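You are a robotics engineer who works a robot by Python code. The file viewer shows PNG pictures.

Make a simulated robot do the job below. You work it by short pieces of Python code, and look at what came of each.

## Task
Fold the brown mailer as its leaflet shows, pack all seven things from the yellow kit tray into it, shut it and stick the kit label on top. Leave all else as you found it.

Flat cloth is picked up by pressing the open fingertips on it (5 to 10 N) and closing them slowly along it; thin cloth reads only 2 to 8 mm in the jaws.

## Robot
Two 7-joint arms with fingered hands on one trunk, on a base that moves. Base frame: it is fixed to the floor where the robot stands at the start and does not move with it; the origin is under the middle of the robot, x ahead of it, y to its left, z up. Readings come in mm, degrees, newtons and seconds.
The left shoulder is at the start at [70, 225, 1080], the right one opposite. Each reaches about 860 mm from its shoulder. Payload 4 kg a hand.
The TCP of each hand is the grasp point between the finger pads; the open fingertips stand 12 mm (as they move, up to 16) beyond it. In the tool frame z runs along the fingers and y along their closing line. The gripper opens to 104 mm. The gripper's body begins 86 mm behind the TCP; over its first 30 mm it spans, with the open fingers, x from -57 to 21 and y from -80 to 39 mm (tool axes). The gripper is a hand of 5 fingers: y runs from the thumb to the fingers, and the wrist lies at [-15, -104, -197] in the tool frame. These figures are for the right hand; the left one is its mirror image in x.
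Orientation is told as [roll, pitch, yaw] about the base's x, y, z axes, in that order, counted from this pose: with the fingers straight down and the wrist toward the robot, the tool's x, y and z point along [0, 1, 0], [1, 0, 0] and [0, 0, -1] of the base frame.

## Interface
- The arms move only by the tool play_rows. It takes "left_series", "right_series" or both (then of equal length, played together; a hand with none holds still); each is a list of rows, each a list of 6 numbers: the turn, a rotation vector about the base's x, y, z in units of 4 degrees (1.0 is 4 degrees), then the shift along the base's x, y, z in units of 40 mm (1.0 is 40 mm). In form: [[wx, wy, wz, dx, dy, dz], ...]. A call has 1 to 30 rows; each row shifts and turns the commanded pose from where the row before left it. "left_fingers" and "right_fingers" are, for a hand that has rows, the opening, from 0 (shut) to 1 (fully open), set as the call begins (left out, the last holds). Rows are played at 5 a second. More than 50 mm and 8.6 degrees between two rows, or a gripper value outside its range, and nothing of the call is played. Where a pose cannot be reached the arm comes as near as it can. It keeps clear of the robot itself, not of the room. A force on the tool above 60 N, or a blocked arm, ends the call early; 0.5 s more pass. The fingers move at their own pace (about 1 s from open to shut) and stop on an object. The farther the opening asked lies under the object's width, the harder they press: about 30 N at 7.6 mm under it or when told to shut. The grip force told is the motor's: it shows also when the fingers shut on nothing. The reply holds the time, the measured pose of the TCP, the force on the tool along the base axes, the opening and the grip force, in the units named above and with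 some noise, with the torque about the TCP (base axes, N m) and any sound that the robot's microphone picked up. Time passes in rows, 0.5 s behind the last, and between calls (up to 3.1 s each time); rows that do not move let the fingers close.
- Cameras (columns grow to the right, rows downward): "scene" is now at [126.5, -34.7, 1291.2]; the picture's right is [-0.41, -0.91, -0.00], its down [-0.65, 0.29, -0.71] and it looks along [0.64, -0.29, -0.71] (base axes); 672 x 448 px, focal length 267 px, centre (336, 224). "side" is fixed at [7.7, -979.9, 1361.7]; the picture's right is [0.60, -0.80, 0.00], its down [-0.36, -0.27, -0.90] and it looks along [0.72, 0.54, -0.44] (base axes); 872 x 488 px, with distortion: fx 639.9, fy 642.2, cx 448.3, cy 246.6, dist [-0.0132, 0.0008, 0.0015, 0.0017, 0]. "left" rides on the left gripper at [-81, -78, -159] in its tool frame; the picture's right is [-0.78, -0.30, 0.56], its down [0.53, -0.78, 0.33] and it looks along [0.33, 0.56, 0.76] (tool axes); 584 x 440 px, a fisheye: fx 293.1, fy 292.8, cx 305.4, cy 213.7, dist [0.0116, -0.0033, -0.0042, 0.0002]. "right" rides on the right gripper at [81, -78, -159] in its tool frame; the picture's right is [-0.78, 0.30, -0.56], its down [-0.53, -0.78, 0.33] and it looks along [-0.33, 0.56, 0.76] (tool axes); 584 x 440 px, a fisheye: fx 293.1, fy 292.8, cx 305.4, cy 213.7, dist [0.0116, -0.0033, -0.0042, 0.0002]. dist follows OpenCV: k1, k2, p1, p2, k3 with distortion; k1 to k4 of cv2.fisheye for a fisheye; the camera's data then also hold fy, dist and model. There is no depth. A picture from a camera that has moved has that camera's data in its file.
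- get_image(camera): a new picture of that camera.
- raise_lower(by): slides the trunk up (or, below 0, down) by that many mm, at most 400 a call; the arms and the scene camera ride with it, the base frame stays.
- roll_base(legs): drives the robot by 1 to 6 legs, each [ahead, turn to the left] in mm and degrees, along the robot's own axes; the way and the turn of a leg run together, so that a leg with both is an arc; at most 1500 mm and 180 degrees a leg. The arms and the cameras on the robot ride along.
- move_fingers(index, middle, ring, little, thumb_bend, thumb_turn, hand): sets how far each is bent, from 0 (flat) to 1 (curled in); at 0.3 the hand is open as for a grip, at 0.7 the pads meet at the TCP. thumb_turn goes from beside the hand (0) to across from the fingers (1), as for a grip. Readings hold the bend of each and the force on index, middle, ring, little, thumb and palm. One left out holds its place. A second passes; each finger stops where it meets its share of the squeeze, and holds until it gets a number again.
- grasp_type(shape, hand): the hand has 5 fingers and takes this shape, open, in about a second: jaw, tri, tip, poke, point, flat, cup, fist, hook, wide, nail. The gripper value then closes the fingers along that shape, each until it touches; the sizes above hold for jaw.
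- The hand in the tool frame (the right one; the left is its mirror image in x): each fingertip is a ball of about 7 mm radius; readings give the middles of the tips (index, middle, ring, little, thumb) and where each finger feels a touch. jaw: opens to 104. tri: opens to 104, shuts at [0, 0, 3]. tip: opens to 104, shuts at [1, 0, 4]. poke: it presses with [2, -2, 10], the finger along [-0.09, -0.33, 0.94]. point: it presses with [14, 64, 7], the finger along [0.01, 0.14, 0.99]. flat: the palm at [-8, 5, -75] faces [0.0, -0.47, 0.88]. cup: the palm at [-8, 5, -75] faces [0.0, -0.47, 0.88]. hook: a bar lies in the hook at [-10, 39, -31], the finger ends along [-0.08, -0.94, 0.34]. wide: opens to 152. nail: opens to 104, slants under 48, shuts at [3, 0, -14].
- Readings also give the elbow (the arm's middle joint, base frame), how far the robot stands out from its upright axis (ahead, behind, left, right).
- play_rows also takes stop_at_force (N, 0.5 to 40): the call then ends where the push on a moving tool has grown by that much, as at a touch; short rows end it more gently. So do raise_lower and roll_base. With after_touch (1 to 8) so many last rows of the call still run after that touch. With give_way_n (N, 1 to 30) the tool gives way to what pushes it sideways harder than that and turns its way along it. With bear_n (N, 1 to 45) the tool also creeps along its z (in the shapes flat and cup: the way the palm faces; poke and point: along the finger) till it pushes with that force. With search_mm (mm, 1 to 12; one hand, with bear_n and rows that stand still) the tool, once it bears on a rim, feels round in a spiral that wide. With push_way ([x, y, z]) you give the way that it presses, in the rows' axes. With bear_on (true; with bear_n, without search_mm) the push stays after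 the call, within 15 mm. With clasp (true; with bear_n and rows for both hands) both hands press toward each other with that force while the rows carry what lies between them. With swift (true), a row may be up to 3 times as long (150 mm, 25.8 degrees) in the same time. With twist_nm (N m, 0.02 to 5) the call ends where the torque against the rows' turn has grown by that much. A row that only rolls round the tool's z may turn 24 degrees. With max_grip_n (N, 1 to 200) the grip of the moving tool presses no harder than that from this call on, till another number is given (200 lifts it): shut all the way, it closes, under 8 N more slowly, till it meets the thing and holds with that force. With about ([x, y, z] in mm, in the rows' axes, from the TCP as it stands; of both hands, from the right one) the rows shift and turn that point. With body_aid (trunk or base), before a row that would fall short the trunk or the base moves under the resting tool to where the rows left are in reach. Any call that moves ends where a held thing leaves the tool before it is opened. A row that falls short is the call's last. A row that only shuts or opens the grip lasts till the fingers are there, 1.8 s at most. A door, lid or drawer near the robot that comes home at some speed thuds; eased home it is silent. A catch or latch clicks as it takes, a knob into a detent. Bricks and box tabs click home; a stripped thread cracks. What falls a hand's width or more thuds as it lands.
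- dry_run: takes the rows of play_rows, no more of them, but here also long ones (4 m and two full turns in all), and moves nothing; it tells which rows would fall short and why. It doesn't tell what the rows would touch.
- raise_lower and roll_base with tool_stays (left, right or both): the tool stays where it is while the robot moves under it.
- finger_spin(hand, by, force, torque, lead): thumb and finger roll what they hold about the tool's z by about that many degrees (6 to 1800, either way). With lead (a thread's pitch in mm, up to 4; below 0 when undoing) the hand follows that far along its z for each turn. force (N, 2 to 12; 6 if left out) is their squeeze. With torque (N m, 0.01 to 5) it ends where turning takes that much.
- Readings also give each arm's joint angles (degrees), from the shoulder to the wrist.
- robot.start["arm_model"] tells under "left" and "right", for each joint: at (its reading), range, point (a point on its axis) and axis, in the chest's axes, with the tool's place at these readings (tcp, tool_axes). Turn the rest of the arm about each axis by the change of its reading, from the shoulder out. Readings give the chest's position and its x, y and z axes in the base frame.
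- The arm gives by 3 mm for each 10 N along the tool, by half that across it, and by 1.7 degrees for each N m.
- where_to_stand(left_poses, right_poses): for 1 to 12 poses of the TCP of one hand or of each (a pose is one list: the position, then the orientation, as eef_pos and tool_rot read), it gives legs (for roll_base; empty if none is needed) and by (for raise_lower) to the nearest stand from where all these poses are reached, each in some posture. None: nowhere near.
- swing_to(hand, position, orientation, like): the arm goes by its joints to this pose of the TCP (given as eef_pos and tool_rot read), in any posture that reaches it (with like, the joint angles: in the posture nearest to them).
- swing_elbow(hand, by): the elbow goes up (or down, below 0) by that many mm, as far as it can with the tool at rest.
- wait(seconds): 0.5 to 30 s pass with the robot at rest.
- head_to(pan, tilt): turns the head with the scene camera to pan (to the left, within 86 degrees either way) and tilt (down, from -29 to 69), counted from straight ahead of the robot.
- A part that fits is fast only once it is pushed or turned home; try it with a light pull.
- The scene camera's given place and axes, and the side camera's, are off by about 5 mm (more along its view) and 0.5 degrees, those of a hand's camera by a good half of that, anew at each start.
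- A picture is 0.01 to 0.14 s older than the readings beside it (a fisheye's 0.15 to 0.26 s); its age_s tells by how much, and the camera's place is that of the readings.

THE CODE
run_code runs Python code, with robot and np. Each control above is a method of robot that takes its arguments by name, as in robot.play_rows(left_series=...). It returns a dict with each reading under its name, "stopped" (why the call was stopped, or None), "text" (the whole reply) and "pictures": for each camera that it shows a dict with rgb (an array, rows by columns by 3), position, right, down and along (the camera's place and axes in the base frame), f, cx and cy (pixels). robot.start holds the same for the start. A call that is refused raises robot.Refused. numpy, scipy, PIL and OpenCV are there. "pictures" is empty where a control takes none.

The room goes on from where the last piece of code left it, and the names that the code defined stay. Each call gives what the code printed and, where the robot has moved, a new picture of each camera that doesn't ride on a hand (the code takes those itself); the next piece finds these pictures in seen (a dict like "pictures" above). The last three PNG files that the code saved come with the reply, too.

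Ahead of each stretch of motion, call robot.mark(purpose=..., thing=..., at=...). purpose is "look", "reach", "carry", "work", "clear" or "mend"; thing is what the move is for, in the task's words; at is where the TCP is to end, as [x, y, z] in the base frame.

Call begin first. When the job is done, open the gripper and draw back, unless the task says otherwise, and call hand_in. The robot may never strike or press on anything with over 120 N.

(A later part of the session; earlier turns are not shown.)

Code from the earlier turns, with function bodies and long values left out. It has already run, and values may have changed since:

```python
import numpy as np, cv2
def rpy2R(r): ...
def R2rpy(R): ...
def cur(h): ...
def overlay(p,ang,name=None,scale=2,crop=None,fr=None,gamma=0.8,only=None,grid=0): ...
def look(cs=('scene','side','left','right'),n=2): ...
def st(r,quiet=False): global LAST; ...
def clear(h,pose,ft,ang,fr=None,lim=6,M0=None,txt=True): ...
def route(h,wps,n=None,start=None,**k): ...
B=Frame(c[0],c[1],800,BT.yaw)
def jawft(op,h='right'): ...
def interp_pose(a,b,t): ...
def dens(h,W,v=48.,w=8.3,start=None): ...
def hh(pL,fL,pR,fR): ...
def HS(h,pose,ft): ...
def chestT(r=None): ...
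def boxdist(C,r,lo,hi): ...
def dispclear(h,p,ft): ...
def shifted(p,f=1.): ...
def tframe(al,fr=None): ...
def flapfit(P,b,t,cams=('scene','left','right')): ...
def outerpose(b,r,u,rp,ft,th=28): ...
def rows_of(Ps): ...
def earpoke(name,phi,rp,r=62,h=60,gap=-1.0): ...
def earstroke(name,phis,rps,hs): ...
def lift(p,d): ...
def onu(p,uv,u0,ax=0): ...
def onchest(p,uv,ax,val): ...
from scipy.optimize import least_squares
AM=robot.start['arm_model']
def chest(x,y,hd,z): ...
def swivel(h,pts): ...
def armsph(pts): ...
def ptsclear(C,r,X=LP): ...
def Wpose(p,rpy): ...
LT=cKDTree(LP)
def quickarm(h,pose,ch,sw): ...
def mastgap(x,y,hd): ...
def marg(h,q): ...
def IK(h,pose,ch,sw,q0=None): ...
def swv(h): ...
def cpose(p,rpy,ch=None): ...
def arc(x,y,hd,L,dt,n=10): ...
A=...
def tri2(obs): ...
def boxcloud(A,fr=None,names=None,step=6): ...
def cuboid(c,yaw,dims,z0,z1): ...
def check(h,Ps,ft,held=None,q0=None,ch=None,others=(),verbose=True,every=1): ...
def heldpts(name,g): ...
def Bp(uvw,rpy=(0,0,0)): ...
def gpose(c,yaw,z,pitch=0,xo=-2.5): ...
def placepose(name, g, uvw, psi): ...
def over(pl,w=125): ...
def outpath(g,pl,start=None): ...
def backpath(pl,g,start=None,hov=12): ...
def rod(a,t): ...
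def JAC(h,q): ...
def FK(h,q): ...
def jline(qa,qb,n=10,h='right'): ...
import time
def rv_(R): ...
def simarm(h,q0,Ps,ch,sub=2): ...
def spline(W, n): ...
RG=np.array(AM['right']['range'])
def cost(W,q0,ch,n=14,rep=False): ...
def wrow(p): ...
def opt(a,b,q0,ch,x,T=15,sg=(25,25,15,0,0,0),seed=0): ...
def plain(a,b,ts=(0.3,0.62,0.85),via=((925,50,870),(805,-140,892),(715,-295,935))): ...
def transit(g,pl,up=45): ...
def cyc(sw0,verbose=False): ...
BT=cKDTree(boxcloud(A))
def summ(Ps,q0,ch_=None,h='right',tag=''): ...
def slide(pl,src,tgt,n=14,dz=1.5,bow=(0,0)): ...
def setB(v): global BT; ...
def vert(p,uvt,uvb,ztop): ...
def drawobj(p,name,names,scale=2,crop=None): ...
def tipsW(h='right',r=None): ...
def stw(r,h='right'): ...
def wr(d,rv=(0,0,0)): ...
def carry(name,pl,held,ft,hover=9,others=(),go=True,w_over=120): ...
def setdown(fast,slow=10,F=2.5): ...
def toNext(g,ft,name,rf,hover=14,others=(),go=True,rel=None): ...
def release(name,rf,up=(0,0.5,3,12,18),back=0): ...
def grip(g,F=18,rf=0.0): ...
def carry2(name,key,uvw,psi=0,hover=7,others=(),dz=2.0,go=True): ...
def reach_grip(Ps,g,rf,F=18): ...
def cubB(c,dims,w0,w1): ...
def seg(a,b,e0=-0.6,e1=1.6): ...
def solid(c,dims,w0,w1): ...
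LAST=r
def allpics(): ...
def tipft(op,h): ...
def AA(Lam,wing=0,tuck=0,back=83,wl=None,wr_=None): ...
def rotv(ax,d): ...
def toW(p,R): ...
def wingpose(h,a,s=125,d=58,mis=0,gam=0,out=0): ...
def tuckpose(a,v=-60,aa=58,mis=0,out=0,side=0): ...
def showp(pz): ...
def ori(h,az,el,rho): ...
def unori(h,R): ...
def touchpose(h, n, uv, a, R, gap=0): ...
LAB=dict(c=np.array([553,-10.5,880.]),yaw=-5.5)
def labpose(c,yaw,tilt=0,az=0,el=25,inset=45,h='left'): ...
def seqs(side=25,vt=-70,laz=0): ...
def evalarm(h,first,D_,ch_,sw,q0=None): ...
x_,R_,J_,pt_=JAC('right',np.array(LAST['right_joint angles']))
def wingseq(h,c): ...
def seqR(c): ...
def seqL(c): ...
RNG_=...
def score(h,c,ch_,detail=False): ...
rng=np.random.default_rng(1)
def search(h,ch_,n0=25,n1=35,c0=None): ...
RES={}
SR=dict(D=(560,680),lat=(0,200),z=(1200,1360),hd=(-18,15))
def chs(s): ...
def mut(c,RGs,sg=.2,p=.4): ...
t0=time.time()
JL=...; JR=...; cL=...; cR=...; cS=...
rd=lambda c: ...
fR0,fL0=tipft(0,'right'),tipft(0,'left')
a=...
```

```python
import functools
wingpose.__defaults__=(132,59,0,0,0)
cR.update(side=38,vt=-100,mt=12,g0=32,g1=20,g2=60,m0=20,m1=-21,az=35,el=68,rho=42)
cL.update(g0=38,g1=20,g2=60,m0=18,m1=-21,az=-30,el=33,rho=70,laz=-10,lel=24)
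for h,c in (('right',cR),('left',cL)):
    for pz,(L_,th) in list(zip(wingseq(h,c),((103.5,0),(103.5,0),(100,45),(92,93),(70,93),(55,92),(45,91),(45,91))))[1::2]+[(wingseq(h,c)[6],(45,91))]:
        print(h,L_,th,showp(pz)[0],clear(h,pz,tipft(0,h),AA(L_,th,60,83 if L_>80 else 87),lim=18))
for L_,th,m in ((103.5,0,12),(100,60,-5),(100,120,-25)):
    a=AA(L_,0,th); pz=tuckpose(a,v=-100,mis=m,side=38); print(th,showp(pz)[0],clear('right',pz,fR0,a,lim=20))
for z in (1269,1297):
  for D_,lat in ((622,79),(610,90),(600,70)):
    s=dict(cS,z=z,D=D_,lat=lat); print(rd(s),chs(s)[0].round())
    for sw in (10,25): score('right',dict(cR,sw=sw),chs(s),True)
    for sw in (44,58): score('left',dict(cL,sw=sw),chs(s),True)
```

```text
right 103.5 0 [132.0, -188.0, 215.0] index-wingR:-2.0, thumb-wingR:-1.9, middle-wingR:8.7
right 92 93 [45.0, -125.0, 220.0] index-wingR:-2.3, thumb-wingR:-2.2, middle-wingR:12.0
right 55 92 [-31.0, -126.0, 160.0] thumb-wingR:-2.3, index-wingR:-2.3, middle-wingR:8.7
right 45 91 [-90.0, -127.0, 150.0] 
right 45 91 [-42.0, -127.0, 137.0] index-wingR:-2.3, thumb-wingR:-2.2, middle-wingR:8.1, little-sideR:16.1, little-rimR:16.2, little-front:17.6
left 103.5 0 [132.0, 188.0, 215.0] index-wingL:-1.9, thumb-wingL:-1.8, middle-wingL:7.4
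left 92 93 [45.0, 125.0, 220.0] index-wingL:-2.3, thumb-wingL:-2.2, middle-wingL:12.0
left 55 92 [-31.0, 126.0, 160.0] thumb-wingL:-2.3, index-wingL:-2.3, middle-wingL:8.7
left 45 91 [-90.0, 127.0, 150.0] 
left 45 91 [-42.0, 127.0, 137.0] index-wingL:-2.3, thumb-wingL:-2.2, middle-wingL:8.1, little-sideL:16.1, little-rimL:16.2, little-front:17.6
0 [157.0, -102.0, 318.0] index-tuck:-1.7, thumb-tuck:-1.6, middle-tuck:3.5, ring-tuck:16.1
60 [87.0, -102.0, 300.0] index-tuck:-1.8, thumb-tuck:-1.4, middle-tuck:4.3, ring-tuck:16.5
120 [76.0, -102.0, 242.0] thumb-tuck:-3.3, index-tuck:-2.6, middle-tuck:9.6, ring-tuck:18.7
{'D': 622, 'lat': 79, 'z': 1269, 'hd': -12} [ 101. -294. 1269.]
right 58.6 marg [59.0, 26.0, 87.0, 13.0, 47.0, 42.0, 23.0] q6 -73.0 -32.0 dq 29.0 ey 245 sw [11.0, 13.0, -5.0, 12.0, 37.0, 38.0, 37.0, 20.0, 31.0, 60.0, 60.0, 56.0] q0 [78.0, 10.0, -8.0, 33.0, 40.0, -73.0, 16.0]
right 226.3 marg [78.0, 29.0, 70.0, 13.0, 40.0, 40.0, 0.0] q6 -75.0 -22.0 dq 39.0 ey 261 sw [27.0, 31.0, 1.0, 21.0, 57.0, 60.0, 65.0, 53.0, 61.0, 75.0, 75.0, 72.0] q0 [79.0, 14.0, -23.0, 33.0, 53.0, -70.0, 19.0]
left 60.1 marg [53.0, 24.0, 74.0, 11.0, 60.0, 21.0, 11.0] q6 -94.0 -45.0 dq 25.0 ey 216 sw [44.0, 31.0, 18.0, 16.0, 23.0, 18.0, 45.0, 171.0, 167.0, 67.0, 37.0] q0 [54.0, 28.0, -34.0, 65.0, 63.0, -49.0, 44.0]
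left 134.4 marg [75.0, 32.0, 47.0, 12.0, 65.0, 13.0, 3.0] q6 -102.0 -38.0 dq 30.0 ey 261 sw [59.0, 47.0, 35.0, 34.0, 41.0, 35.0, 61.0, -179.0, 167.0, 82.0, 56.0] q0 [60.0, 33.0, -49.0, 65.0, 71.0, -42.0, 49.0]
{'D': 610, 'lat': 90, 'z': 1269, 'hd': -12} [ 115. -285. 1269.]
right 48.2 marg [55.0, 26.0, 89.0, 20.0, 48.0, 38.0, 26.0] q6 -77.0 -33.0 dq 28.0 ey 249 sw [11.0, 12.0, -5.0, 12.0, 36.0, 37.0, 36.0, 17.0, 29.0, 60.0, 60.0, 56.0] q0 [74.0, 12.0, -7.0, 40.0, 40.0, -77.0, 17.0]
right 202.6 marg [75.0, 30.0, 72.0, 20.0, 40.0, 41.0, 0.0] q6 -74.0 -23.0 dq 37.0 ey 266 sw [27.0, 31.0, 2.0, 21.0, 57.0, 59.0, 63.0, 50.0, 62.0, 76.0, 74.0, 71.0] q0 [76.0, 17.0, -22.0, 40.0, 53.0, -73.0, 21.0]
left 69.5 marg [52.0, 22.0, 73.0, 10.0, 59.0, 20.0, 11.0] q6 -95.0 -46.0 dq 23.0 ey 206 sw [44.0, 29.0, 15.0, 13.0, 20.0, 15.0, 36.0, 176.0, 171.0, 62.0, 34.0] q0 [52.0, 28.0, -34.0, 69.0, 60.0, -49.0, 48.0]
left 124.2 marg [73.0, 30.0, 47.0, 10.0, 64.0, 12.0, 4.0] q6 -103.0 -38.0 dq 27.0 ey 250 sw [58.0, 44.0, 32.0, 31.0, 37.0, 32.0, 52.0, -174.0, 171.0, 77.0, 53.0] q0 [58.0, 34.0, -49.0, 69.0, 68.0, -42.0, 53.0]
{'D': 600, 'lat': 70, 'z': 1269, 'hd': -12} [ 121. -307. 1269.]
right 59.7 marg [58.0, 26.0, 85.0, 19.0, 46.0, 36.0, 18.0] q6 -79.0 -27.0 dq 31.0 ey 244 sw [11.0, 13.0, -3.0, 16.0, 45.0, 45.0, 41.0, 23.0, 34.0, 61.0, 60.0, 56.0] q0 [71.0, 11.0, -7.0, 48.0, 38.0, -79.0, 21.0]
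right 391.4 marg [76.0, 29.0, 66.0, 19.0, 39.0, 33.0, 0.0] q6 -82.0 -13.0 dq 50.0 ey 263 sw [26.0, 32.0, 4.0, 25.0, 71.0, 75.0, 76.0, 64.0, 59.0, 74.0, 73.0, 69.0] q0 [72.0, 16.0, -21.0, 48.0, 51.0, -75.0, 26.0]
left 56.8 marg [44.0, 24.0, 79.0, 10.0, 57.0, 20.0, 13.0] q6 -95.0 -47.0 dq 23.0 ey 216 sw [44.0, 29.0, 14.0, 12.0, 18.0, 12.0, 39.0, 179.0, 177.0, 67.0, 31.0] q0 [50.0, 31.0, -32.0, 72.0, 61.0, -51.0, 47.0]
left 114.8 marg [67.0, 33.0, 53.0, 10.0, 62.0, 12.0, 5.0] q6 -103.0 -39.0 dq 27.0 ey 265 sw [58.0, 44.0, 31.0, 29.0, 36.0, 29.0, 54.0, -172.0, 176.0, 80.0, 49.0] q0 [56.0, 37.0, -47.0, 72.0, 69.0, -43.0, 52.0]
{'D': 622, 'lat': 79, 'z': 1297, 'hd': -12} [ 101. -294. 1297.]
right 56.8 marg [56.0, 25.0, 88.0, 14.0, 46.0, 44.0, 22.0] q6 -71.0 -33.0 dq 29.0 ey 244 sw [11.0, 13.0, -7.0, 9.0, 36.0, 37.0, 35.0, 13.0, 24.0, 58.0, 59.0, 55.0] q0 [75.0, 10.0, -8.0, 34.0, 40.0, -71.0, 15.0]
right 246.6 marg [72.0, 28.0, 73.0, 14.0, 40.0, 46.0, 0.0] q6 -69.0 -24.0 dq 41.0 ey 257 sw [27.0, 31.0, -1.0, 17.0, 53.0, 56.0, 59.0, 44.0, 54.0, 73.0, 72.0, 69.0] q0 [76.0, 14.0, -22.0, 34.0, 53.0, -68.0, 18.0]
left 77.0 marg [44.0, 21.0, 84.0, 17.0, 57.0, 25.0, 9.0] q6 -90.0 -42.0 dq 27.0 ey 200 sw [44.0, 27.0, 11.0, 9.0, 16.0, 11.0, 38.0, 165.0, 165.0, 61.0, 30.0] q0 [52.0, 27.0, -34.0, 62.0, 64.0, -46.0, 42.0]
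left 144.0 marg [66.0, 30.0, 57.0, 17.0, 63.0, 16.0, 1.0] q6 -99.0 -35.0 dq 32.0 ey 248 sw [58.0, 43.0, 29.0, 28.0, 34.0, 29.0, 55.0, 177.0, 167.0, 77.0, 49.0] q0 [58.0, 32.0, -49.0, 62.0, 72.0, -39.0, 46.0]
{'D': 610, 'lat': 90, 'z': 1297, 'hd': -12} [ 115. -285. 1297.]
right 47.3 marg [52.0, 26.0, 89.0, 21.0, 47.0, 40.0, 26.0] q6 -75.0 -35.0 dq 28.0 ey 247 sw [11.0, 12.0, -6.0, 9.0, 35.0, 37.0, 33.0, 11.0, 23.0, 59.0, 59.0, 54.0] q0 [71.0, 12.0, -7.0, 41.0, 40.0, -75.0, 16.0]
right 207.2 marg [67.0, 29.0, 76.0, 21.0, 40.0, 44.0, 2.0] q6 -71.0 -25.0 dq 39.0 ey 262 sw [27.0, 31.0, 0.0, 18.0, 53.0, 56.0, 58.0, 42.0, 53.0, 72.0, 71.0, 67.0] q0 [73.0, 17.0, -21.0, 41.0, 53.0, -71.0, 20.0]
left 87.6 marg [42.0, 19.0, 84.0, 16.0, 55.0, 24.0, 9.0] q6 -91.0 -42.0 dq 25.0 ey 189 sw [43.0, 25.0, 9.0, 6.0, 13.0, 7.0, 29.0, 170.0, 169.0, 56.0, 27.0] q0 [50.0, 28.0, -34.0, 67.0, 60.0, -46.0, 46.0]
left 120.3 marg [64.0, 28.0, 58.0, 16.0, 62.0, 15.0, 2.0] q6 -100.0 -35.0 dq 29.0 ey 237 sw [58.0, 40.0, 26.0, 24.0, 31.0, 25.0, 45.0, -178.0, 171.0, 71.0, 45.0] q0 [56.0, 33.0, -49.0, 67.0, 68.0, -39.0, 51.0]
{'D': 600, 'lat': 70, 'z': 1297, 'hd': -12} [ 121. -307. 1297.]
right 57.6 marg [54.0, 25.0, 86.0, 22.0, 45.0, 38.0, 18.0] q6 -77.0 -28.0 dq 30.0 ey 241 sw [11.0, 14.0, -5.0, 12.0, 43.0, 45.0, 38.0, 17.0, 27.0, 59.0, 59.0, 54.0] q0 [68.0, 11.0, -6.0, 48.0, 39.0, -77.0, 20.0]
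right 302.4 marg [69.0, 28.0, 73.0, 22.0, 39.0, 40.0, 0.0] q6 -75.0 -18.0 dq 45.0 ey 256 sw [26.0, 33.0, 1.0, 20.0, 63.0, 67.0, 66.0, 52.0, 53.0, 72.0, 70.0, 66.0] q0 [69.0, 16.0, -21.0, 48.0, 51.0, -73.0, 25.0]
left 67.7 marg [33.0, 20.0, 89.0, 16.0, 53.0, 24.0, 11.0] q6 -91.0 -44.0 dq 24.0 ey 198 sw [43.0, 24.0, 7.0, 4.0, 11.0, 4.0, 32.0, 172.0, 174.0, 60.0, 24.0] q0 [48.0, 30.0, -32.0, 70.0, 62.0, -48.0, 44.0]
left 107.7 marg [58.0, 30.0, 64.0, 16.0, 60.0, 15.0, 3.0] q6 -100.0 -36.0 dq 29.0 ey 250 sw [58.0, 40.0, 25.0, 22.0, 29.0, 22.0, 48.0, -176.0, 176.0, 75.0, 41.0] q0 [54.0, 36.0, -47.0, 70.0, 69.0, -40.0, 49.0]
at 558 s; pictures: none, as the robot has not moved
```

```python
c0=cur('right'); chn=chestT()
end=cpose((90,-450,-170),(0,0,0))[0]
Wl=[(c0[0]+[0,0,75],c0[1]),(c0[0]+[0,40,170],c0[1]),(end,c0[1])]
PLIFT=route('right',Wl,v=45)
print(len(PLIFT)); qL=check('right',PLIFT,jawft(.25))
for pz in PLIFT[:3]: print(clear('right',pz,jawft(.25),A,lim=8))
ptsL=FK('right',qL)[2]; print('elbow chest',ptsL[3].round())
# base legs
x0,y0,h0=LAST['robot x, y, heading'] if 'robot x, y, heading' in LAST else (413.6,128.8,35.0)
goal=np.array([114,-293.]); dvec=np.array([x0,y0])-goal; ch_dir=np.degrees(np.arctan2(dvec[1],dvec[0])); dt=2*(ch_dir-h0); Ln=np.linalg.norm(dvec)/np.sinc(np.radians(dt)/2/np.pi)
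LEGS=[[-Ln,dt],[0,-12-(h0+dt)]]; print(LEGS)
pathb=arc(x0,y0,h0,*LEGS[0]); pathb+=arc(*pathb[-1],*LEGS[1]); print(np.round(pathb[-1]))
qLft=np.array(LAST['left_joint angles'])
for (x,y,hd) in pathb[::2]+pathb[-1:]:
    c,Rc=chest(x,y,hd,1297); o=[]
    for h,q,ft in (('right',qL,jawft(.25)),('left',qLft,jawft(.35,'left'))):
        xx,RR_,pp=FK(h,q); Ca,ra=armsph(c+pp@Rc.T); Ch,rh,_=HS(h,(c+Rc@xx,Rc@RR_),ft); C=np.vstack([Ca,Ch]); r_=np.r_[ra,rh]
        o.append((h[0],round((LT.query(C)[0]-r_).min()),round((BT.query(C)[0]-r_).min()),round((np.linalg.norm(C-[8,-980,1362],axis=1)-r_).min()),round((C[:,1]+r_).max())))
    print(round(x),round(y),round(hd),round(mastgap(x,y,hd)),o)
chF=chest(118,-293,-12,1297)
pre=tuckpose(AA(103.5),v=-100,mis=12,side=38,out=110); qP,e,_=IK('right',pre,chF,10,[70,12,-7,43,40,-75,18]); print(qP.round(),e,showp(pre))
for t in np.linspace(0,1,11):
    q=qL*(1-t)+qP*t; xx,RR_,pp=FK('right',q); c,Rc=chF; Ca,ra=armsph(c+pp@Rc.T); Ch,rh,_=HS('right',(c+Rc@xx,Rc@RR_),tipft(.4,'right')); C=np.vstack([Ca,Ch]); r_=np.r_[ra,rh]
    print(round(t,1),(c+Rc@xx).round(),'elb',(c+Rc@pp[3]).round(),'box',round((BT.query(C)[0]-r_).min()),'zmin',round((C[:,2]-r_).min()))
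```

```text
9
{'hand-box': (8, 0), 'lim3': (20, 0), '-err': (-18, 8), 'lim2': (0, 6), 'lim1': (0, 7)}
   swivel [-168, -174, -155] q end [-66.0, 147.0, -101.0, 132.0, 63.0, 101.0, -29.0]
middle-earBL:6.4, thumb-inL:6.4, thumb-rimL:6.5, index-sideL:7.7, middle-sideL:7.8


elbow chest [ 311. -421.  112.]
[[np.float64(-527.6187771104301), np.float64(39.22846350294293)], [0, np.float64(-86.22846350294293)]]
[ 114. -293.  -12.]
371 97 39 84 [('r', 222, 184, 916, 28), ('l', 118, 777, 1265, 697)]
294 25 47 141 [('r', 258, 203, 870, 14), ('l', 208, 765, 1162, 608)]
227 -56 55 188 [('r', 289, 225, 825, 4), ('l', 307, 760, 1054, 499)]
172 -146 62 223 [('r', 316, 231, 781, -15), ('l', 397, 761, 940, 407)]
130 -243 70 245 [('r', 340, 229, 739, -41), ('l', 475, 769, 822, 324)]
114 -293 66 261 [('r', 390, 230, 658, -133), ('l', 441, 716, 787, 266)]
114 -293 48 283 [('r', 499, 237, 529, -290), ('l', 304, 602, 829, 285)]
114 -293 31 309 [('r', 614, 267, 399, -387), ('l', 193, 485, 858, 313)]
114 -293 14 336 [('r', 704, 352, 280, -433), ('l', 182, 375, 870, 291)]
114 -293 -3 362 [('r', 764, 463, 159, -460), ('l', 295, 273, 867, 222)]
114 -293 -12 358 [('r', 790, 522, 139, -465), ('l', 261, 232, 834, 170)]
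[ 82.  13.  -8.  28.  42. -75.  12.] 1.82901002041722e-12 ([177.0, -170.0, 402.0], [37.0, 4.0, -7.0], 'z', [0.02, 0.6, -0.8], 'wrist', [70.0, -275.0, 567.0])
0.0 [  96. -754. 1123.] elb [ 335. -769. 1409.] box 521 zmin 1108
0.1 [  66. -772. 1049.] elb [ 249. -809. 1431.] box 525 zmin 1037
0.2 [  91. -800.  954.] elb [ 167. -835. 1416.] box 490 zmin 943
0.3 [ 177. -841.  871.] elb [ 106. -849. 1367.] box 421 zmin 858
0.4 [ 307. -893.  829.] elb [  80. -853. 1299.] box 349 zmin 816
0.5 [ 447. -946.  841.] elb [  93. -847. 1227.] box 321 zmin 825
0.6 [ 569. -984.  889.] elb [ 144. -833. 1171.] box 276 zmin 870
0.7 [ 666. -988.  951.] elb [ 221. -809. 1144.] box 251 zmin 929
0.8 [ 750. -940. 1016.] elb [ 307. -773. 1153.] box 199 zmin 996
0.9 [ 818. -834. 1098.] elb [ 385. -726. 1199.] box 125 zmin 1083
1.0 [ 845. -678. 1202.] elb [ 438. -666. 1271.] box 80 zmin 1191
at 558 s; pictures: none, as the robot has not moved
```

```python
def selfmotion(h,q,pose,ch_,sws):
    out=[]
    for sw in sws:
        c,Rc=ch_; p=Rc.T@(pose[0]-c); R=Rc.T@pose[1]
        def res(qq):
            a,b,pts=FK(h,qq); return np.r_[a-p,rv_(b@R.T)*200,((swivel(h,pts)-sw+180)%360-180)*0.5]
        q=least_squares(res,q,max_nfev=30).x; out.append(q)
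    return out
q0=np.array(LAST['right_joint angles']); print(q0,swivel('right',FK('right',q0)[2]))
for dz,rpy in ((150,(0,10,80)),(220,(0,10,80)),(220,(0,0,50)),(220,(0,-15,20)),(220,(0,-30,0)),(220,(30,-10,30))):
    Pl=route('right',[(c0[0]+[0,0,75],c0[1]),(c0[0]+[-20,20,dz],rpy2R(rpy))],v=45)
    S=simarm('right',q0,Pl,chn); q=S[-1][0]; s0=swivel('right',FK('right',q)[2])%360
    print(dz,rpy,'q',q.round().tolist(),round(s0))
    sws=np.arange(s0,9,-5); Qs=selfmotion('right',q,Pl[-1],chn,sws)
    for s_,qq in list(zip(sws,Qs))[6::6]: print('    ',round(s_),qq.round().tolist())
```

```text
[  26.1  106.3 -129.9   90.2   38.    46.4   -2.2] -165.94576935544475
150 (0, 10, 80) q [12.0, 132.0, -117.0, 108.0, 26.0, 51.0, 5.0] 188
     158 [40.0, 143.0, -118.0, 108.0, -13.0, 48.0, 37.0]
     128 [66.0, 153.0, -112.0, 108.0, -45.0, 61.0, 64.0]
     98 [90.0, 160.0, -103.0, 108.0, -67.0, 81.0, 79.0]
     68 [114.0, 164.0, -92.0, 108.0, -84.0, 106.0, 85.0]
     38 [139.0, 162.0, -81.0, 108.0, -101.0, 130.0, 84.0]
220 (0, 10, 80) q [6.0, 142.0, -114.0, 110.0, 23.0, 60.0, 8.0] 189
     159 [33.0, 151.0, -111.0, 110.0, -9.0, 57.0, 37.0]
     129 [58.0, 158.0, -103.0, 110.0, -38.0, 67.0, 64.0]
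     99 [83.0, 162.0, -94.0, 110.0, -59.0, 86.0, 81.0]
     69 [108.0, 161.0, -83.0, 110.0, -74.0, 109.0, 91.0]
     39 [133.0, 156.0, -74.0, 110.0, -88.0, 134.0, 95.0]
220 (0, 0, 50) q [14.0, 140.0, -126.0, 108.0, 39.0, 66.0, 18.0] 189
     159 [38.0, 154.0, -120.0, 108.0, 9.0, 56.0, 44.0]
     129 [61.0, 164.0, -110.0, 108.0, -24.0, 59.0, 74.0]
     99 [84.0, 169.0, -97.0, 108.0, -50.0, 74.0, 95.0]
     69 [108.0, 169.0, -83.0, 108.0, -68.0, 96.0, 108.0]
     39 [132.0, 163.0, -69.0, 108.0, -82.0, 120.0, 115.0]
     9 [154.0, 153.0, -59.0, 108.0, -100.0, 145.0, 114.0]
220 (0, -15, 20) q [28.0, 145.0, -140.0, 113.0, 57.0, 68.0, 20.0] 185
     155 [47.0, 162.0, -131.0, 113.0, 30.0, 50.0, 42.0]
     125 [67.0, 176.0, -117.0, 113.0, -10.0, 45.0, 77.0]
     95 [90.0, 184.0, -100.0, 113.0, -44.0, 57.0, 106.0]
     65 [115.0, 184.0, -80.0, 113.0, -66.0, 78.0, 122.0]
     35 [138.0, 176.0, -62.0, 113.0, -82.0, 103.0, 129.0]
220 (0, -30, 0) q [35.0, 147.0, -147.0, 122.0, 76.0, 71.0, 12.0] 183
     153 [54.0, 169.0, -141.0, 121.0, 54.0, 49.0, 24.0]
     123 [73.0, 186.0, -125.0, 121.0, 14.0, 34.0, 58.0]
     93 [96.0, 197.0, -104.0, 121.0, -37.0, 39.0, 102.0]
     63 [122.0, 198.0, -79.0, 121.0, -65.0, 60.0, 124.0]
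     33 [146.0, 188.0, -58.0, 121.0, -81.0, 86.0, 132.0]
220 (30, -10, 30) q [20.0, 123.0, -138.0, 89.0, 45.0, 94.0, 45.0] 202
     172 [41.0, 138.0, -133.0, 89.0, 23.0, 82.0, 63.0]
     142 [61.0, 150.0, -123.0, 89.0, -2.0, 78.0, 84.0]
     112 [82.0, 159.0, -109.0, 89.0, -26.0, 83.0, 105.0]
     82 [103.0, 163.0, -94.0, 89.0, -47.0, 96.0, 123.0]
     52 [124.0, 162.0, -78.0, 89.0, -65.0, 114.0, 135.0]
     22 [144.0, 155.0, -63.0, 89.0, -82.0, 135.0, 142.0]
at 558 s; pictures: none, as the robot has not moved
```

```python
chM=chest(114,-293,h0+dt,1297); chF=chest(114,-293,-12,1297)
def jpath(h,qa,qb,ch_,ft,n=13):
    c,Rc=ch_; X=[];bx=[];lf=[];zm=[]
    for t in np.linspace(0,1,n):
        q=qa*(1-t)+qb*t; xx,RR_,pp=FK(h,q); Ca,ra=armsph(c+pp@Rc.T); Ch,rh,_=HS(h,(c+Rc@xx,Rc@RR_),ft); C=np.vstack([Ca,Ch]); r_=np.r_[ra,rh]
        X.append(c+Rc@xx); bx.append((BT.query(C)[0]-r_).min()); lf.append((LT.query(C)[0]-r_).min()); zm.append((C[:,2]-r_).min())
    X=np.array(X); d=X[-1]-X[0]; t=np.clip((X-X[0])@d/(d@d),0,1); dev=np.linalg.norm(X-X[0]-t[:,None]*d,axis=1).max()
    return dict(dip=round(min(X[0,2],X[-1,2])-X[:,2].min()),dev=round(dev),box=round(min(bx)),leaf=round(min(lf)),zmin=round(min(zm))),X
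pre50=tuckpose(AA(103.5),v=-100,mis=12,side=38,out=60)
Rch=chF[1].T@pre50[1]; print('pre in chest',(chF[1].T@(pre50[0]-chF[0])).round(),R2rpy(Rch).round())
for dz in (100,160):
    Pl=route('right',[(c0[0]+[0,0,dz],c0[1])],v=45); qa=simarm('right',q0,Pl,chn)[-1][0]; print(dz,qa.round())
    for pc in ((450,-300,-100),(520,-300,-50),(520,-400,-100),(450,-450,0),(400,-300,-200),(560,-280,-100)):
      for rpy in (R2rpy(Rch),(30,-40,0),(30,-70,0)):
        for sw in (15,45):
            pz=cpose(pc,rpy,chM); qb,e,_=IK('right',pz,chM,sw,[60,30,-20,70,45,-70,20])
            if e>2: continue
            o,X=jpath('right',qa,qb,chM,jawft(.25),n=9)
            if o['dip']<70: print('  ',pc,np.round(rpy).tolist(),sw,qb.round().tolist(),o)
```

```text
pre in chest [ 785. -194. -133.] [37.  4. -5.]
100 [  16.  122. -118.  100.   28.   50.    5.]
   (450, -450, 0) [37.0, 4.0, -5.0] 15 [44.0, 56.0, 23.0, 93.0, 82.0, -115.0, 30.0] {'dip': 62, 'dev': 294, 'box': 11, 'leaf': 91, 'zmin': 883}
   (450, -450, 0) [37.0, 4.0, -5.0] 45 [28.0, 74.0, 18.0, 93.0, 100.0, -95.0, 30.0] {'dip': 46, 'dev': 276, 'box': 20, 'leaf': 98, 'zmin': 899}
   (450, -450, 0) [30, -40, 0] 15 [14.0, 46.0, 50.0, 112.0, 89.0, -82.0, 1.0] {'dip': 69, 'dev': 298, 'box': 20, 'leaf': -5, 'zmin': 879}
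   (450, -450, 0) [30, -40, 0] 45 [-18.0, 60.0, 58.0, 112.0, 106.0, -57.0, -3.0] {'dip': 62, 'dev': 289, 'box': 21, 'leaf': -4, 'zmin': 887}
160 [  11.  131. -115.  103.   25.   56.    8.]
   (450, -450, 0) [37.0, 4.0, -5.0] 45 [28.0, 74.0, 18.0, 93.0, 100.0, -95.0, 30.0] {'dip': 64, 'dev': 275, 'box': 59, 'leaf': 111, 'zmin': 941}
at 558 s; pictures: none, as the robot has not moved
```

```python
def legs_to(L_):
    g=np.array([114,-293.])-L_*np.array([np.cos(np.radians(-12)),np.sin(np.radians(-12))]); dv=np.array([x0,y0])-g
    dt=2*(np.degrees(np.arctan2(dv[1],dv[0]))-h0); return g,dt,np.linalg.norm(dv)/np.sinc(np.radians(dt)/2/np.pi)
g,dt,Ln=legs_to(160); print(g,dt,Ln); chM=chest(g[0],g[1],h0+dt,1297)
Pl=route('right',[(c0[0]+[0,0,105],c0[1])],v=40); qa=simarm('right',q0,Pl,chn)[-1][0]; print(qa.round())
def tcpdev(qa,qb,n=9):
    X=np.array([FK('right',qa*(1-t)+qb*t)[0] for t in np.linspace(0,1,n)]); d=X[-1]-X[0]; t=np.clip((X-X[0])@d/(d@d),0,1)
    return min(X[0,2],X[-1,2])-X[:,2].min(),np.linalg.norm(X-X[0]-t[:,None]*d,axis=1).max(),X
def cst(qb,detail=False):
    dip,dev,X=tcpdev(qa,qb); xx,RR_,pp=FK('right',qb)
    pzF=(chF[0]+chF[1]@xx,chF[1]@RR_); D_=dens('right',[pre50],v=50,w=12,start=pzF); S=simarm('right',qb,D_,chF,sub=1); qe=S[-1][0]; sw=swivel('right',FK('right',qe)[2])
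    J=max(0,dip-25)*2+max(0,dev-160)+max(0,abs(sw-8)-6)*3+max(0,qe[5]+20)*2+S[-1][2]+len(D_)*3+max(0,-300-xx[2])+max(0,xx[0]-560)+max(0,abs(xx[1])-480)+max(0,qb[5]+25)*3+max(0,15-marg('right',qb)[0])*3
    if detail: print(round(J),'dip',round(dip),'dev',round(dev),'qb',qb.round().tolist(),'pos',xx.round().tolist(),R2rpy(RR_).round().tolist(),'elb',pp[3].round().tolist(),'n',len(D_),'qe',qe.round().tolist(),round(sw))
    return J
t0=time.time(); outs=[]
for rep in range(6):
    qb=np.array([45,35,0,90,60,-70,20.])+rng.normal(size=7)*20; Jb=cst(qb)
    for i in range(500):
        qq=np.clip(qb+rng.normal(size=7)*(12 if i<250 else 5)*(rng.random(7)<.5),RG[:,0],RG[:,1]); J=cst(qq)
        if J<Jb: qb,Jb=qq,J
    cst(qb,True); outs.append((Jb,qb))
print(time.time()-t0)
```

```text
[ -42.50361612 -259.73412947] 10.852364138738167 600.0537169544017
[  15.  123. -118.  100.   27.   51.    6.]
42 dip 34 dev 146 qb [11.0, 99.0, -16.0, 111.0, 77.0, -28.0, -11.0] pos [541.0, -460.0, -138.0] [-30.0, -12.0, 36.0] elb [79.0, -551.0, 51.0] n 8 qe [73.0, 9.0, -1.0, 39.0, 35.0, -76.0, 15.0] 4
44 dip 36 dev 154 qb [4.0, 98.0, -16.0, 115.0, 101.0, -26.0, 92.0] pos [516.0, -338.0, -159.0] [61.0, 32.0, -38.0] elb [86.0, -552.0, 44.0] n 7 qe [73.0, 12.0, -10.0, 39.0, 43.0, -74.0, 17.0] 13
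52 dip 40 dev 159 qb [9.0, 93.0, -8.0, 111.0, 79.0, -29.0, -23.0] pos [559.0, -434.0, -123.0] [-35.0, -15.0, 44.0] elb [87.0, -554.0, 17.0] n 7 qe [73.0, 10.0, -5.0, 39.0, 38.0, -75.0, 16.0] 8
64 dip 45 dev 158 qb [9.0, 94.0, -7.0, 113.0, 78.0, -51.0, -26.0] pos [507.0, -467.0, -156.0] [-32.0, 6.0, 42.0] elb [86.0, -554.0, 21.0] n 8 qe [73.0, 11.0, -7.0, 39.0, 40.0, -75.0, 16.0] 9
75 dip 50 dev 160 qb [15.0, 93.0, -10.0, 120.0, 58.0, -56.0, 10.0] pos [508.0, -461.0, -132.0] [-31.0, -5.0, 21.0] elb [85.0, -554.0, 21.0] n 8 qe [73.0, 12.0, -9.0, 39.0, 42.0, -74.0, 17.0] 12
146 dip 26 dev 164 qb [27.0, 33.0, 25.0, 52.0, 52.0, -90.0, 78.0] pos [559.0, -480.0, -406.0] [26.0, 72.0, -93.0] elb [209.0, -410.0, -236.0] n 10 qe [73.0, 13.0, -13.0, 39.0, 45.0, -73.0, 18.0] 16
45.33021306991577
at 558 s; pictures: none, as the robot has not moved
```

```python
cst0=cst
def cst2(qb,detail=False): return cst0(qb,detail)+max(0,qb[1]-74)*4+max(0,qb[5]+35)*2
outs=[]
for rep in range(5):
    qb=np.array([20,70,-10,105,70,-40,0.])+rng.normal(size=7)*8; Jb=cst2(qb)
    for i in range(500):
        qq=np.clip(qb+rng.normal(size=7)*(10 if i<250 else 4)*(rng.random(7)<.5),RG[:,0],RG[:,1]); J=cst2(qq)
        if J<Jb: qb,Jb=qq,J
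    cst2(qb,True); outs.append((Jb,qb))
qb=min(outs,key=lambda o:o[0])[1]
o,X=jpath('right',qa,qb,chM,jawft(.25)); print(o); print(X.round())
```

```text
76 dip 50 dev 161 qb [10.0, 87.0, -6.0, 104.0, 87.0, -49.0, -47.0] pos [530.0, -480.0, -171.0] [-32.0, 2.0, 50.0] elb [93.0, -554.0, -16.0] n 8 qe [73.0, 12.0, -10.0, 39.0, 43.0, -74.0, 17.0] 13
70 dip 49 dev 160 qb [8.0, 87.0, -4.0, 107.0, 78.0, -36.0, -15.0] pos [560.0, -453.0, -142.0] [-24.0, -17.0, 33.0] elb [92.0, -554.0, -16.0] n 7 qe [73.0, 12.0, -10.0, 39.0, 43.0, -74.0, 17.0] 13
114 dip 68 dev 159 qb [16.0, 83.0, -13.0, 117.0, 51.0, -59.0, -31.0] pos [525.0, -480.0, -168.0] [-51.0, 16.0, 43.0] elb [102.0, -551.0, -40.0] n 9 qe [73.0, 13.0, -11.0, 39.0, 44.0, -74.0, 18.0] 14
75 dip 52 dev 159 qb [16.0, 89.0, -13.0, 113.0, 62.0, -40.0, -10.0] pos [556.0, -458.0, -130.0] [-37.0, -11.0, 36.0] elb [92.0, -555.0, -7.0] n 7 qe [73.0, 13.0, -11.0, 39.0, 44.0, -74.0, 17.0] 14
79 dip 51 dev 163 qb [-6.0, 82.0, 10.0, 100.0, 100.0, -37.0, -58.0] pos [558.0, -477.0, -162.0] [-34.0, -14.0, 51.0] elb [85.0, -552.0, -45.0] n 8 qe [73.0, 9.0, -2.0, 39.0, 35.0, -76.0, 15.0] 4
{'dip': 51, 'dev': 166, 'box': 17, 'leaf': 252, 'zmin': 898}
[[ 355. -671.  966.]
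 [ 429. -632.  939.]
 [ 496. -583.  922.]
 [ 553. -529.  915.]
 [ 600. -473.  916.]
 [ 637. -418.  926.]
 [ 664. -366.  941.]
 [ 683. -320.  963.]
 [ 695. -279.  989.]
 [ 700. -245. 1020.]
 [ 700. -219. 1055.]
 [ 696. -200. 1093.]
 [ 689. -191. 1135.]]
at 558 s; pictures: none, as the robot has not moved
```

```python
Pl=route('right',[(c0[0]+[0,0,40],c0[1])],v=40); qa=simarm('right',q0,Pl,chn)[-1][0]; print(qa.round())
chM=chest(g[0],g[1],h0+dt,1297+140)
def cst3(qb,detail=False):
    dip,dev,X=tcpdev(qa,qb); xx,RR_,pp=FK('right',qb)
    pzF=(chF[0]+chF[1]@xx,chF[1]@RR_); D_=dens('right',[pre50],v=50,w=12,start=pzF); S=simarm('right',qb,D_,chF,sub=1); qe=S[-1][0]; sw=swivel('right',FK('right',qe)[2])
    J=max(0,dip-25)*2+max(0,dev-165)*2+max(0,abs(sw-8)-6)*3+max(0,qe[5]+20)*2+S[-1][2]+len(D_)*3+max(0,-200-xx[2])+max(0,xx[0]-580)+max(0,abs(xx[1])-480)+max(0,qb[5]+35)*3+max(0,15-marg('right',qb)[0])*3+max(0,qb[1]-74)*2
    if detail: print(round(J),'dip',round(dip),'dev',round(dev),'qb',qb.round().tolist(),'pos',xx.round().tolist(),R2rpy(RR_).round().tolist(),'elb',pp[3].round().tolist(),'n',len(D_),'qe',qe.round().tolist(),round(sw))
    return J
outs=[]
for rep in range(5):
    qb=np.array([20,74,-5,105,70,-40,0.])+rng.normal(size=7)*8; Jb=cst3(qb)
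    for i in range(500):
        qq=np.clip(qb+rng.normal(size=7)*(10 if i<250 else 4)*(rng.random(7)<.5),RG[:,0],RG[:,1]); J=cst3(qq)
        if J<Jb: qb,Jb=qq,J
    cst3(qb,True); outs.append((Jb,qb))
qb=min(outs,key=lambda o:o[0])[1]
o,X=jpath('right',qa,qb,chM,jawft(.25)); print(o); print(X.round()[::2])
```

```text
[  22.  113. -124.   94.   32.   47.    2.]
62 dip 25 dev 159 qb [8.0, 93.0, -6.0, 109.0, 74.0, -39.0, -31.0] pos [549.0, -480.0, -130.0] [-42.0, -2.0, 45.0] elb [87.0, -554.0, 17.0] n 8 qe [73.0, 9.0, -0.0, 39.0, 34.0, -76.0, 14.0] 3
63 dip 26 dev 165 qb [15.0, 91.0, -11.0, 110.0, 72.0, -36.0, -44.0] pos [566.0, -480.0, -107.0] [-54.0, 3.0, 54.0] elb [88.0, -555.0, 8.0] n 9 qe [73.0, 10.0, -3.0, 39.0, 37.0, -75.0, 15.0] 6
58 dip 25 dev 162 qb [9.0, 92.0, -6.0, 108.0, 67.0, -36.0, 34.0] pos [563.0, -463.0, -112.0] [4.0, -23.0, -3.0] elb [88.0, -555.0, 14.0] n 7 qe [73.0, 10.0, -3.0, 39.0, 37.0, -75.0, 15.0] 6
61 dip 25 dev 161 qb [14.0, 93.0, -11.0, 110.0, 74.0, -37.0, -32.0] pos [553.0, -475.0, -121.0] [-43.0, -3.0, 46.0] elb [86.0, -555.0, 16.0] n 8 qe [73.0, 11.0, -7.0, 39.0, 40.0, -75.0, 16.0] 10
59 dip 26 dev 165 qb [16.0, 92.0, -12.0, 112.0, 67.0, -35.0, -10.0] pos [561.0, -458.0, -103.0] [-37.0, -15.0, 37.0] elb [87.0, -555.0, 12.0] n 7 qe [73.0, 11.0, -6.0, 39.0, 39.0, -75.0, 16.0] 9
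{'dip': 26, 'dev': 162, 'box': 133, 'leaf': 322, 'zmin': 1000}
[[ 355. -671. 1041.]
 [ 470. -582. 1015.]
 [ 564. -478. 1026.]
 [ 632. -374. 1070.]
 [ 672. -284. 1141.]
 [ 688. -216. 1229.]
 [ 682. -178. 1325.]]
at 558 s; pictures: none, as the robot has not moved
```

```python
robot.mark(purpose='clear',thing='brown mailer',at=[734,-348,1041])
r=robot.play_rows(right_series=[wr((0,0,1)),wr((0,0,12)),wr((0,0,27))],right_fingers=0.25); stw(r)
r=robot.raise_lower(by=140); stw(r)
print(r['right_joint angles'],r['chest position'])
if r['stopped'] is None and r['right_eef_pos'][2]>1020:
    robot.mark(purpose='reach',thing='lid of the brown mailer',at=[355,-671,1041])
    r=robot.roll_base(legs=[[-float(Ln),float(dt)]]); stw(r); print(r['robot x, y, heading'],r['chest position'],r['right_joint angles'],r['left_joint angles'])
```

```text
t 559.5 None [734.2, -347.9, 902.9] [0.0, 9.9, 80.0] F [0.2, -0.4, -0.9] open 24.0 ff [0.0, 0.1, 0.1, 0.1, 0.1, 0.0]
t 561.8 None [735.2, -347.5, 1041.2] [0.0, 9.9, 80.0] F [-0.1, -0.1, -0.3] open 25.9 ff [0.0, 0.0, 0.1, 0.1, 0.0, 0.0]
[22.7, 113.5, -124.4, 94.8, 31.9, 46.5, 2.1] [417.1, 128.4, 1437.2]
t 565.3 None [366.5, -669.2, 1041.3] [0.0, 9.9, 90.7] F [-0.2, 0.0, -0.3] open 25.9 ff [0.0, 0.0, 0.0, 0.0, 0.0, 0.0]
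[-31.5, -263.5, 46.1] [-34.3, -260.8, 1436.0] [22.6, 113.6, -124.3, 94.8, 31.9, 46.5, 2.2] [92.2, 54.3, -81.0, 124.5, 69.9, -62.4, 41.0]
at 565 s; pictures: scene, side
```

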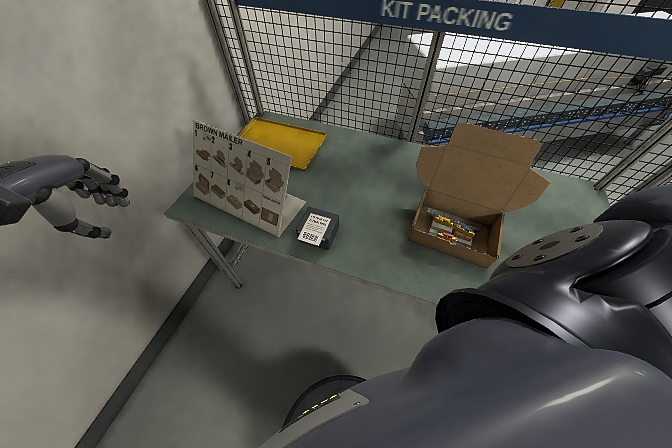

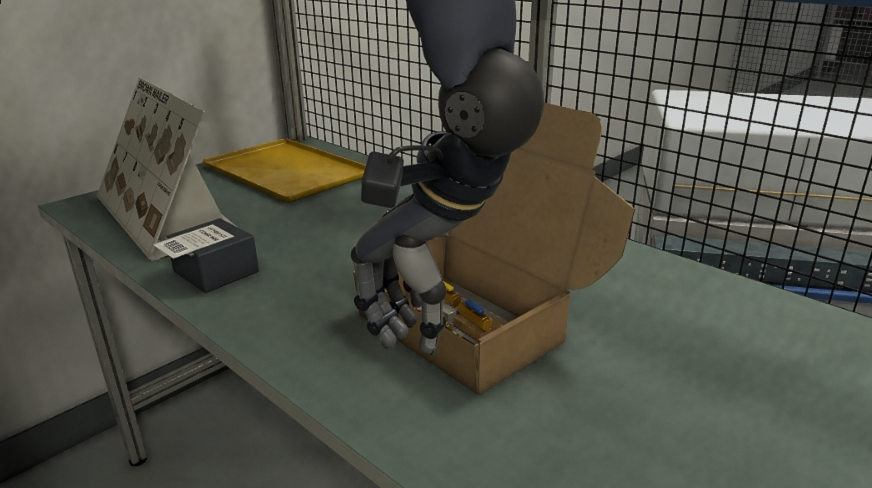

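```python
chM=chestT(); qa=np.array(LAST['right_joint angles']); qb=np.array([9,89,-6,108,67,-38,34.])
o,X=jpath('right',qa,qb,chM,jawft(.25)); print(o); cst3(qb,True)
xx,RR_,pp=FK('right',qb); pos=chM[0]+chM[1]@xx; rpy=R2rpy(chM[1]@RR_); print(pos,rpy)
robot.mark(purpose='reach',thing='lid of the brown mailer',at=[float(v) for v in pos])
try:
    r=robot.swing_to(hand='right',position=[float(v) for v in pos],orientation=[float(v) for v in rpy],like=qb.tolist()); stw(r); print(r['right_joint angles'],r['right_elbow'])
except robot.Refused as ex: print('refused',ex)
```

```text
{'dip': 30, 'dev': 159, 'box': 126, 'leaf': 304, 'zmin': 997}
66 dip 29 dev 159 qb [9.0, 89.0, -6.0, 108.0, 67.0, -38.0, 34.0] pos [561.0, -453.0, -131.0] [6.0, -21.0, -4.0] elb [91.0, -555.0, -4.0] n 7 qe [73.0, 8.0, 3.0, 39.0, 31.0, -77.0, 13.0] 0
[ 680.9251462  -169.48968478 1304.28292321] [  6.18660457 -21.13704447  42.15823455]
t 569.5 None [680.1, -169.2, 1304.3] [6.2, -21.1, 42.0] F [-0.7, -0.2, 0.0] open 25.9 ff [0.0, 0.0, 0.0, 0.0, 0.1, 0.0]
[29.3, 88.8, -26.0, 107.8, 66.7, -38.5, 34.3] [429.8, -579.0, 1430.9]
at 569 s; pictures: scene, side
```

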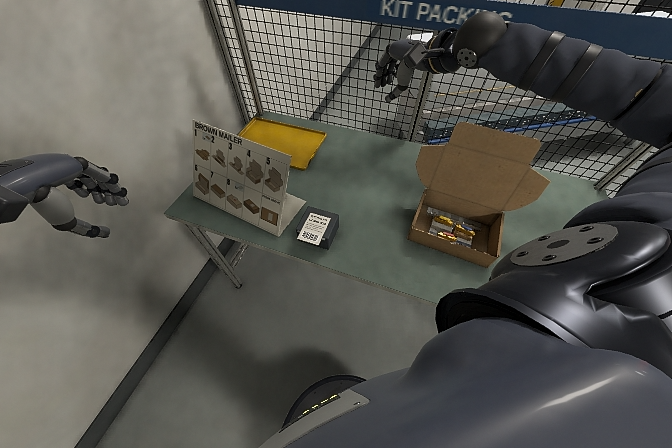

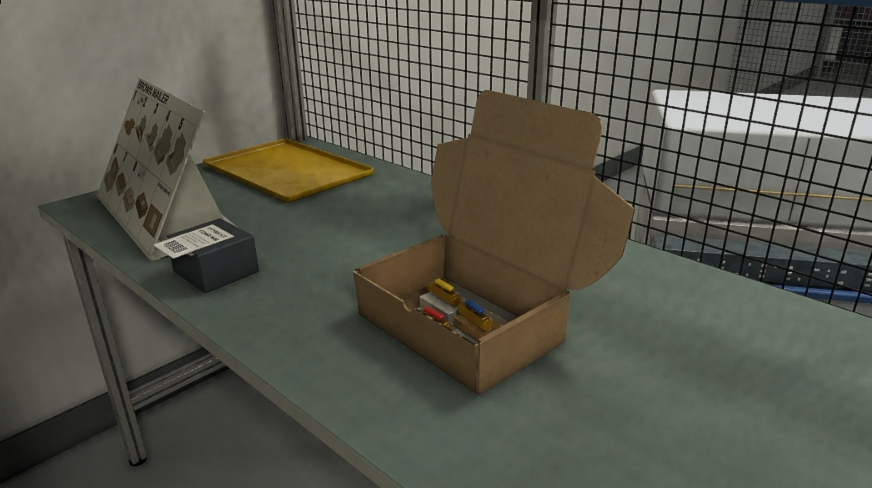

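```python
x1,y1,h1=LAST['robot x, y, heading']; dv=np.array([116,-293.])-[x1,y1]; cd=np.degrees(np.arctan2(dv[1],dv[0])); d2=2*(-12-cd); d1=(-12-d2)-h1
LEGS=[[0,float(d1)],[float(np.linalg.norm(dv)),float(d2)]]; print(LEGS)
robot.mark(purpose='reach',thing='lid of the brown mailer',at=[570,-850,1165])
r=robot.roll_base(legs=LEGS); stw(r); print(r['robot x, y, heading'])
r=robot.raise_lower(by=-140); stw(r); print(r['chest position'])
r=robot.head_to(pan=-6,tilt=44); st(r)
print(r['right_joint angles'],r['left_joint angles'])
Q=look(['scene','side'],4)
overlay(Q['scene'],A,'o_scene.png',4,(190,90,490,330)); overlay(Q['side'],A,'o_side.png',4,(340,80,650,400))
```

```text
[[0, -56.719864948040424], [150.42107565098715, -1.3801350519595736]]
t 573.9 None [595.2, -834.8, 1302.2] [6.1, -21.0, -14.3] F [-0.3, -0.4, -0.2] open 25.9 ff [0.0, 0.0, 0.0, 0.0, 0.1, 0.1]
[116.1, -286.5, -10.0]
t 576.1 None [593.1, -833.0, 1165.8] [6.1, -21.2, -14.5] F [-0.2, -0.5, 0.0] open 25.9 ff [0.0, 0.0, 0.1, 0.0, 0.1, 0.0]
[118.0, -288.0, 1295.0]
t 577.4
   L [-110.9, 197.6, 373.3] [-0.4, -7.5, -35.1] F [0.2, 0.0, 0.8] open 37.1 ff [0.0, 0.0, 0.0, 0.0, 0.0, 0.0]
   R [-45.6, -367.5, 364.2] [6.1, -21.1, -4.5] F [0.8, 0.6, -0.2] open 25.9 ff [0.1, 0.0, 0.0, 0.0, 0.0, 0.0]
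[29.2, 88.8, -26.1, 107.9, 66.5, -38.4, 34.5] [92.4, 54.3, -80.8, 124.4, 70.2, -62.6, 40.9]
at 577 s; pictures: scene, side, o_scene.png, o_side.png
```

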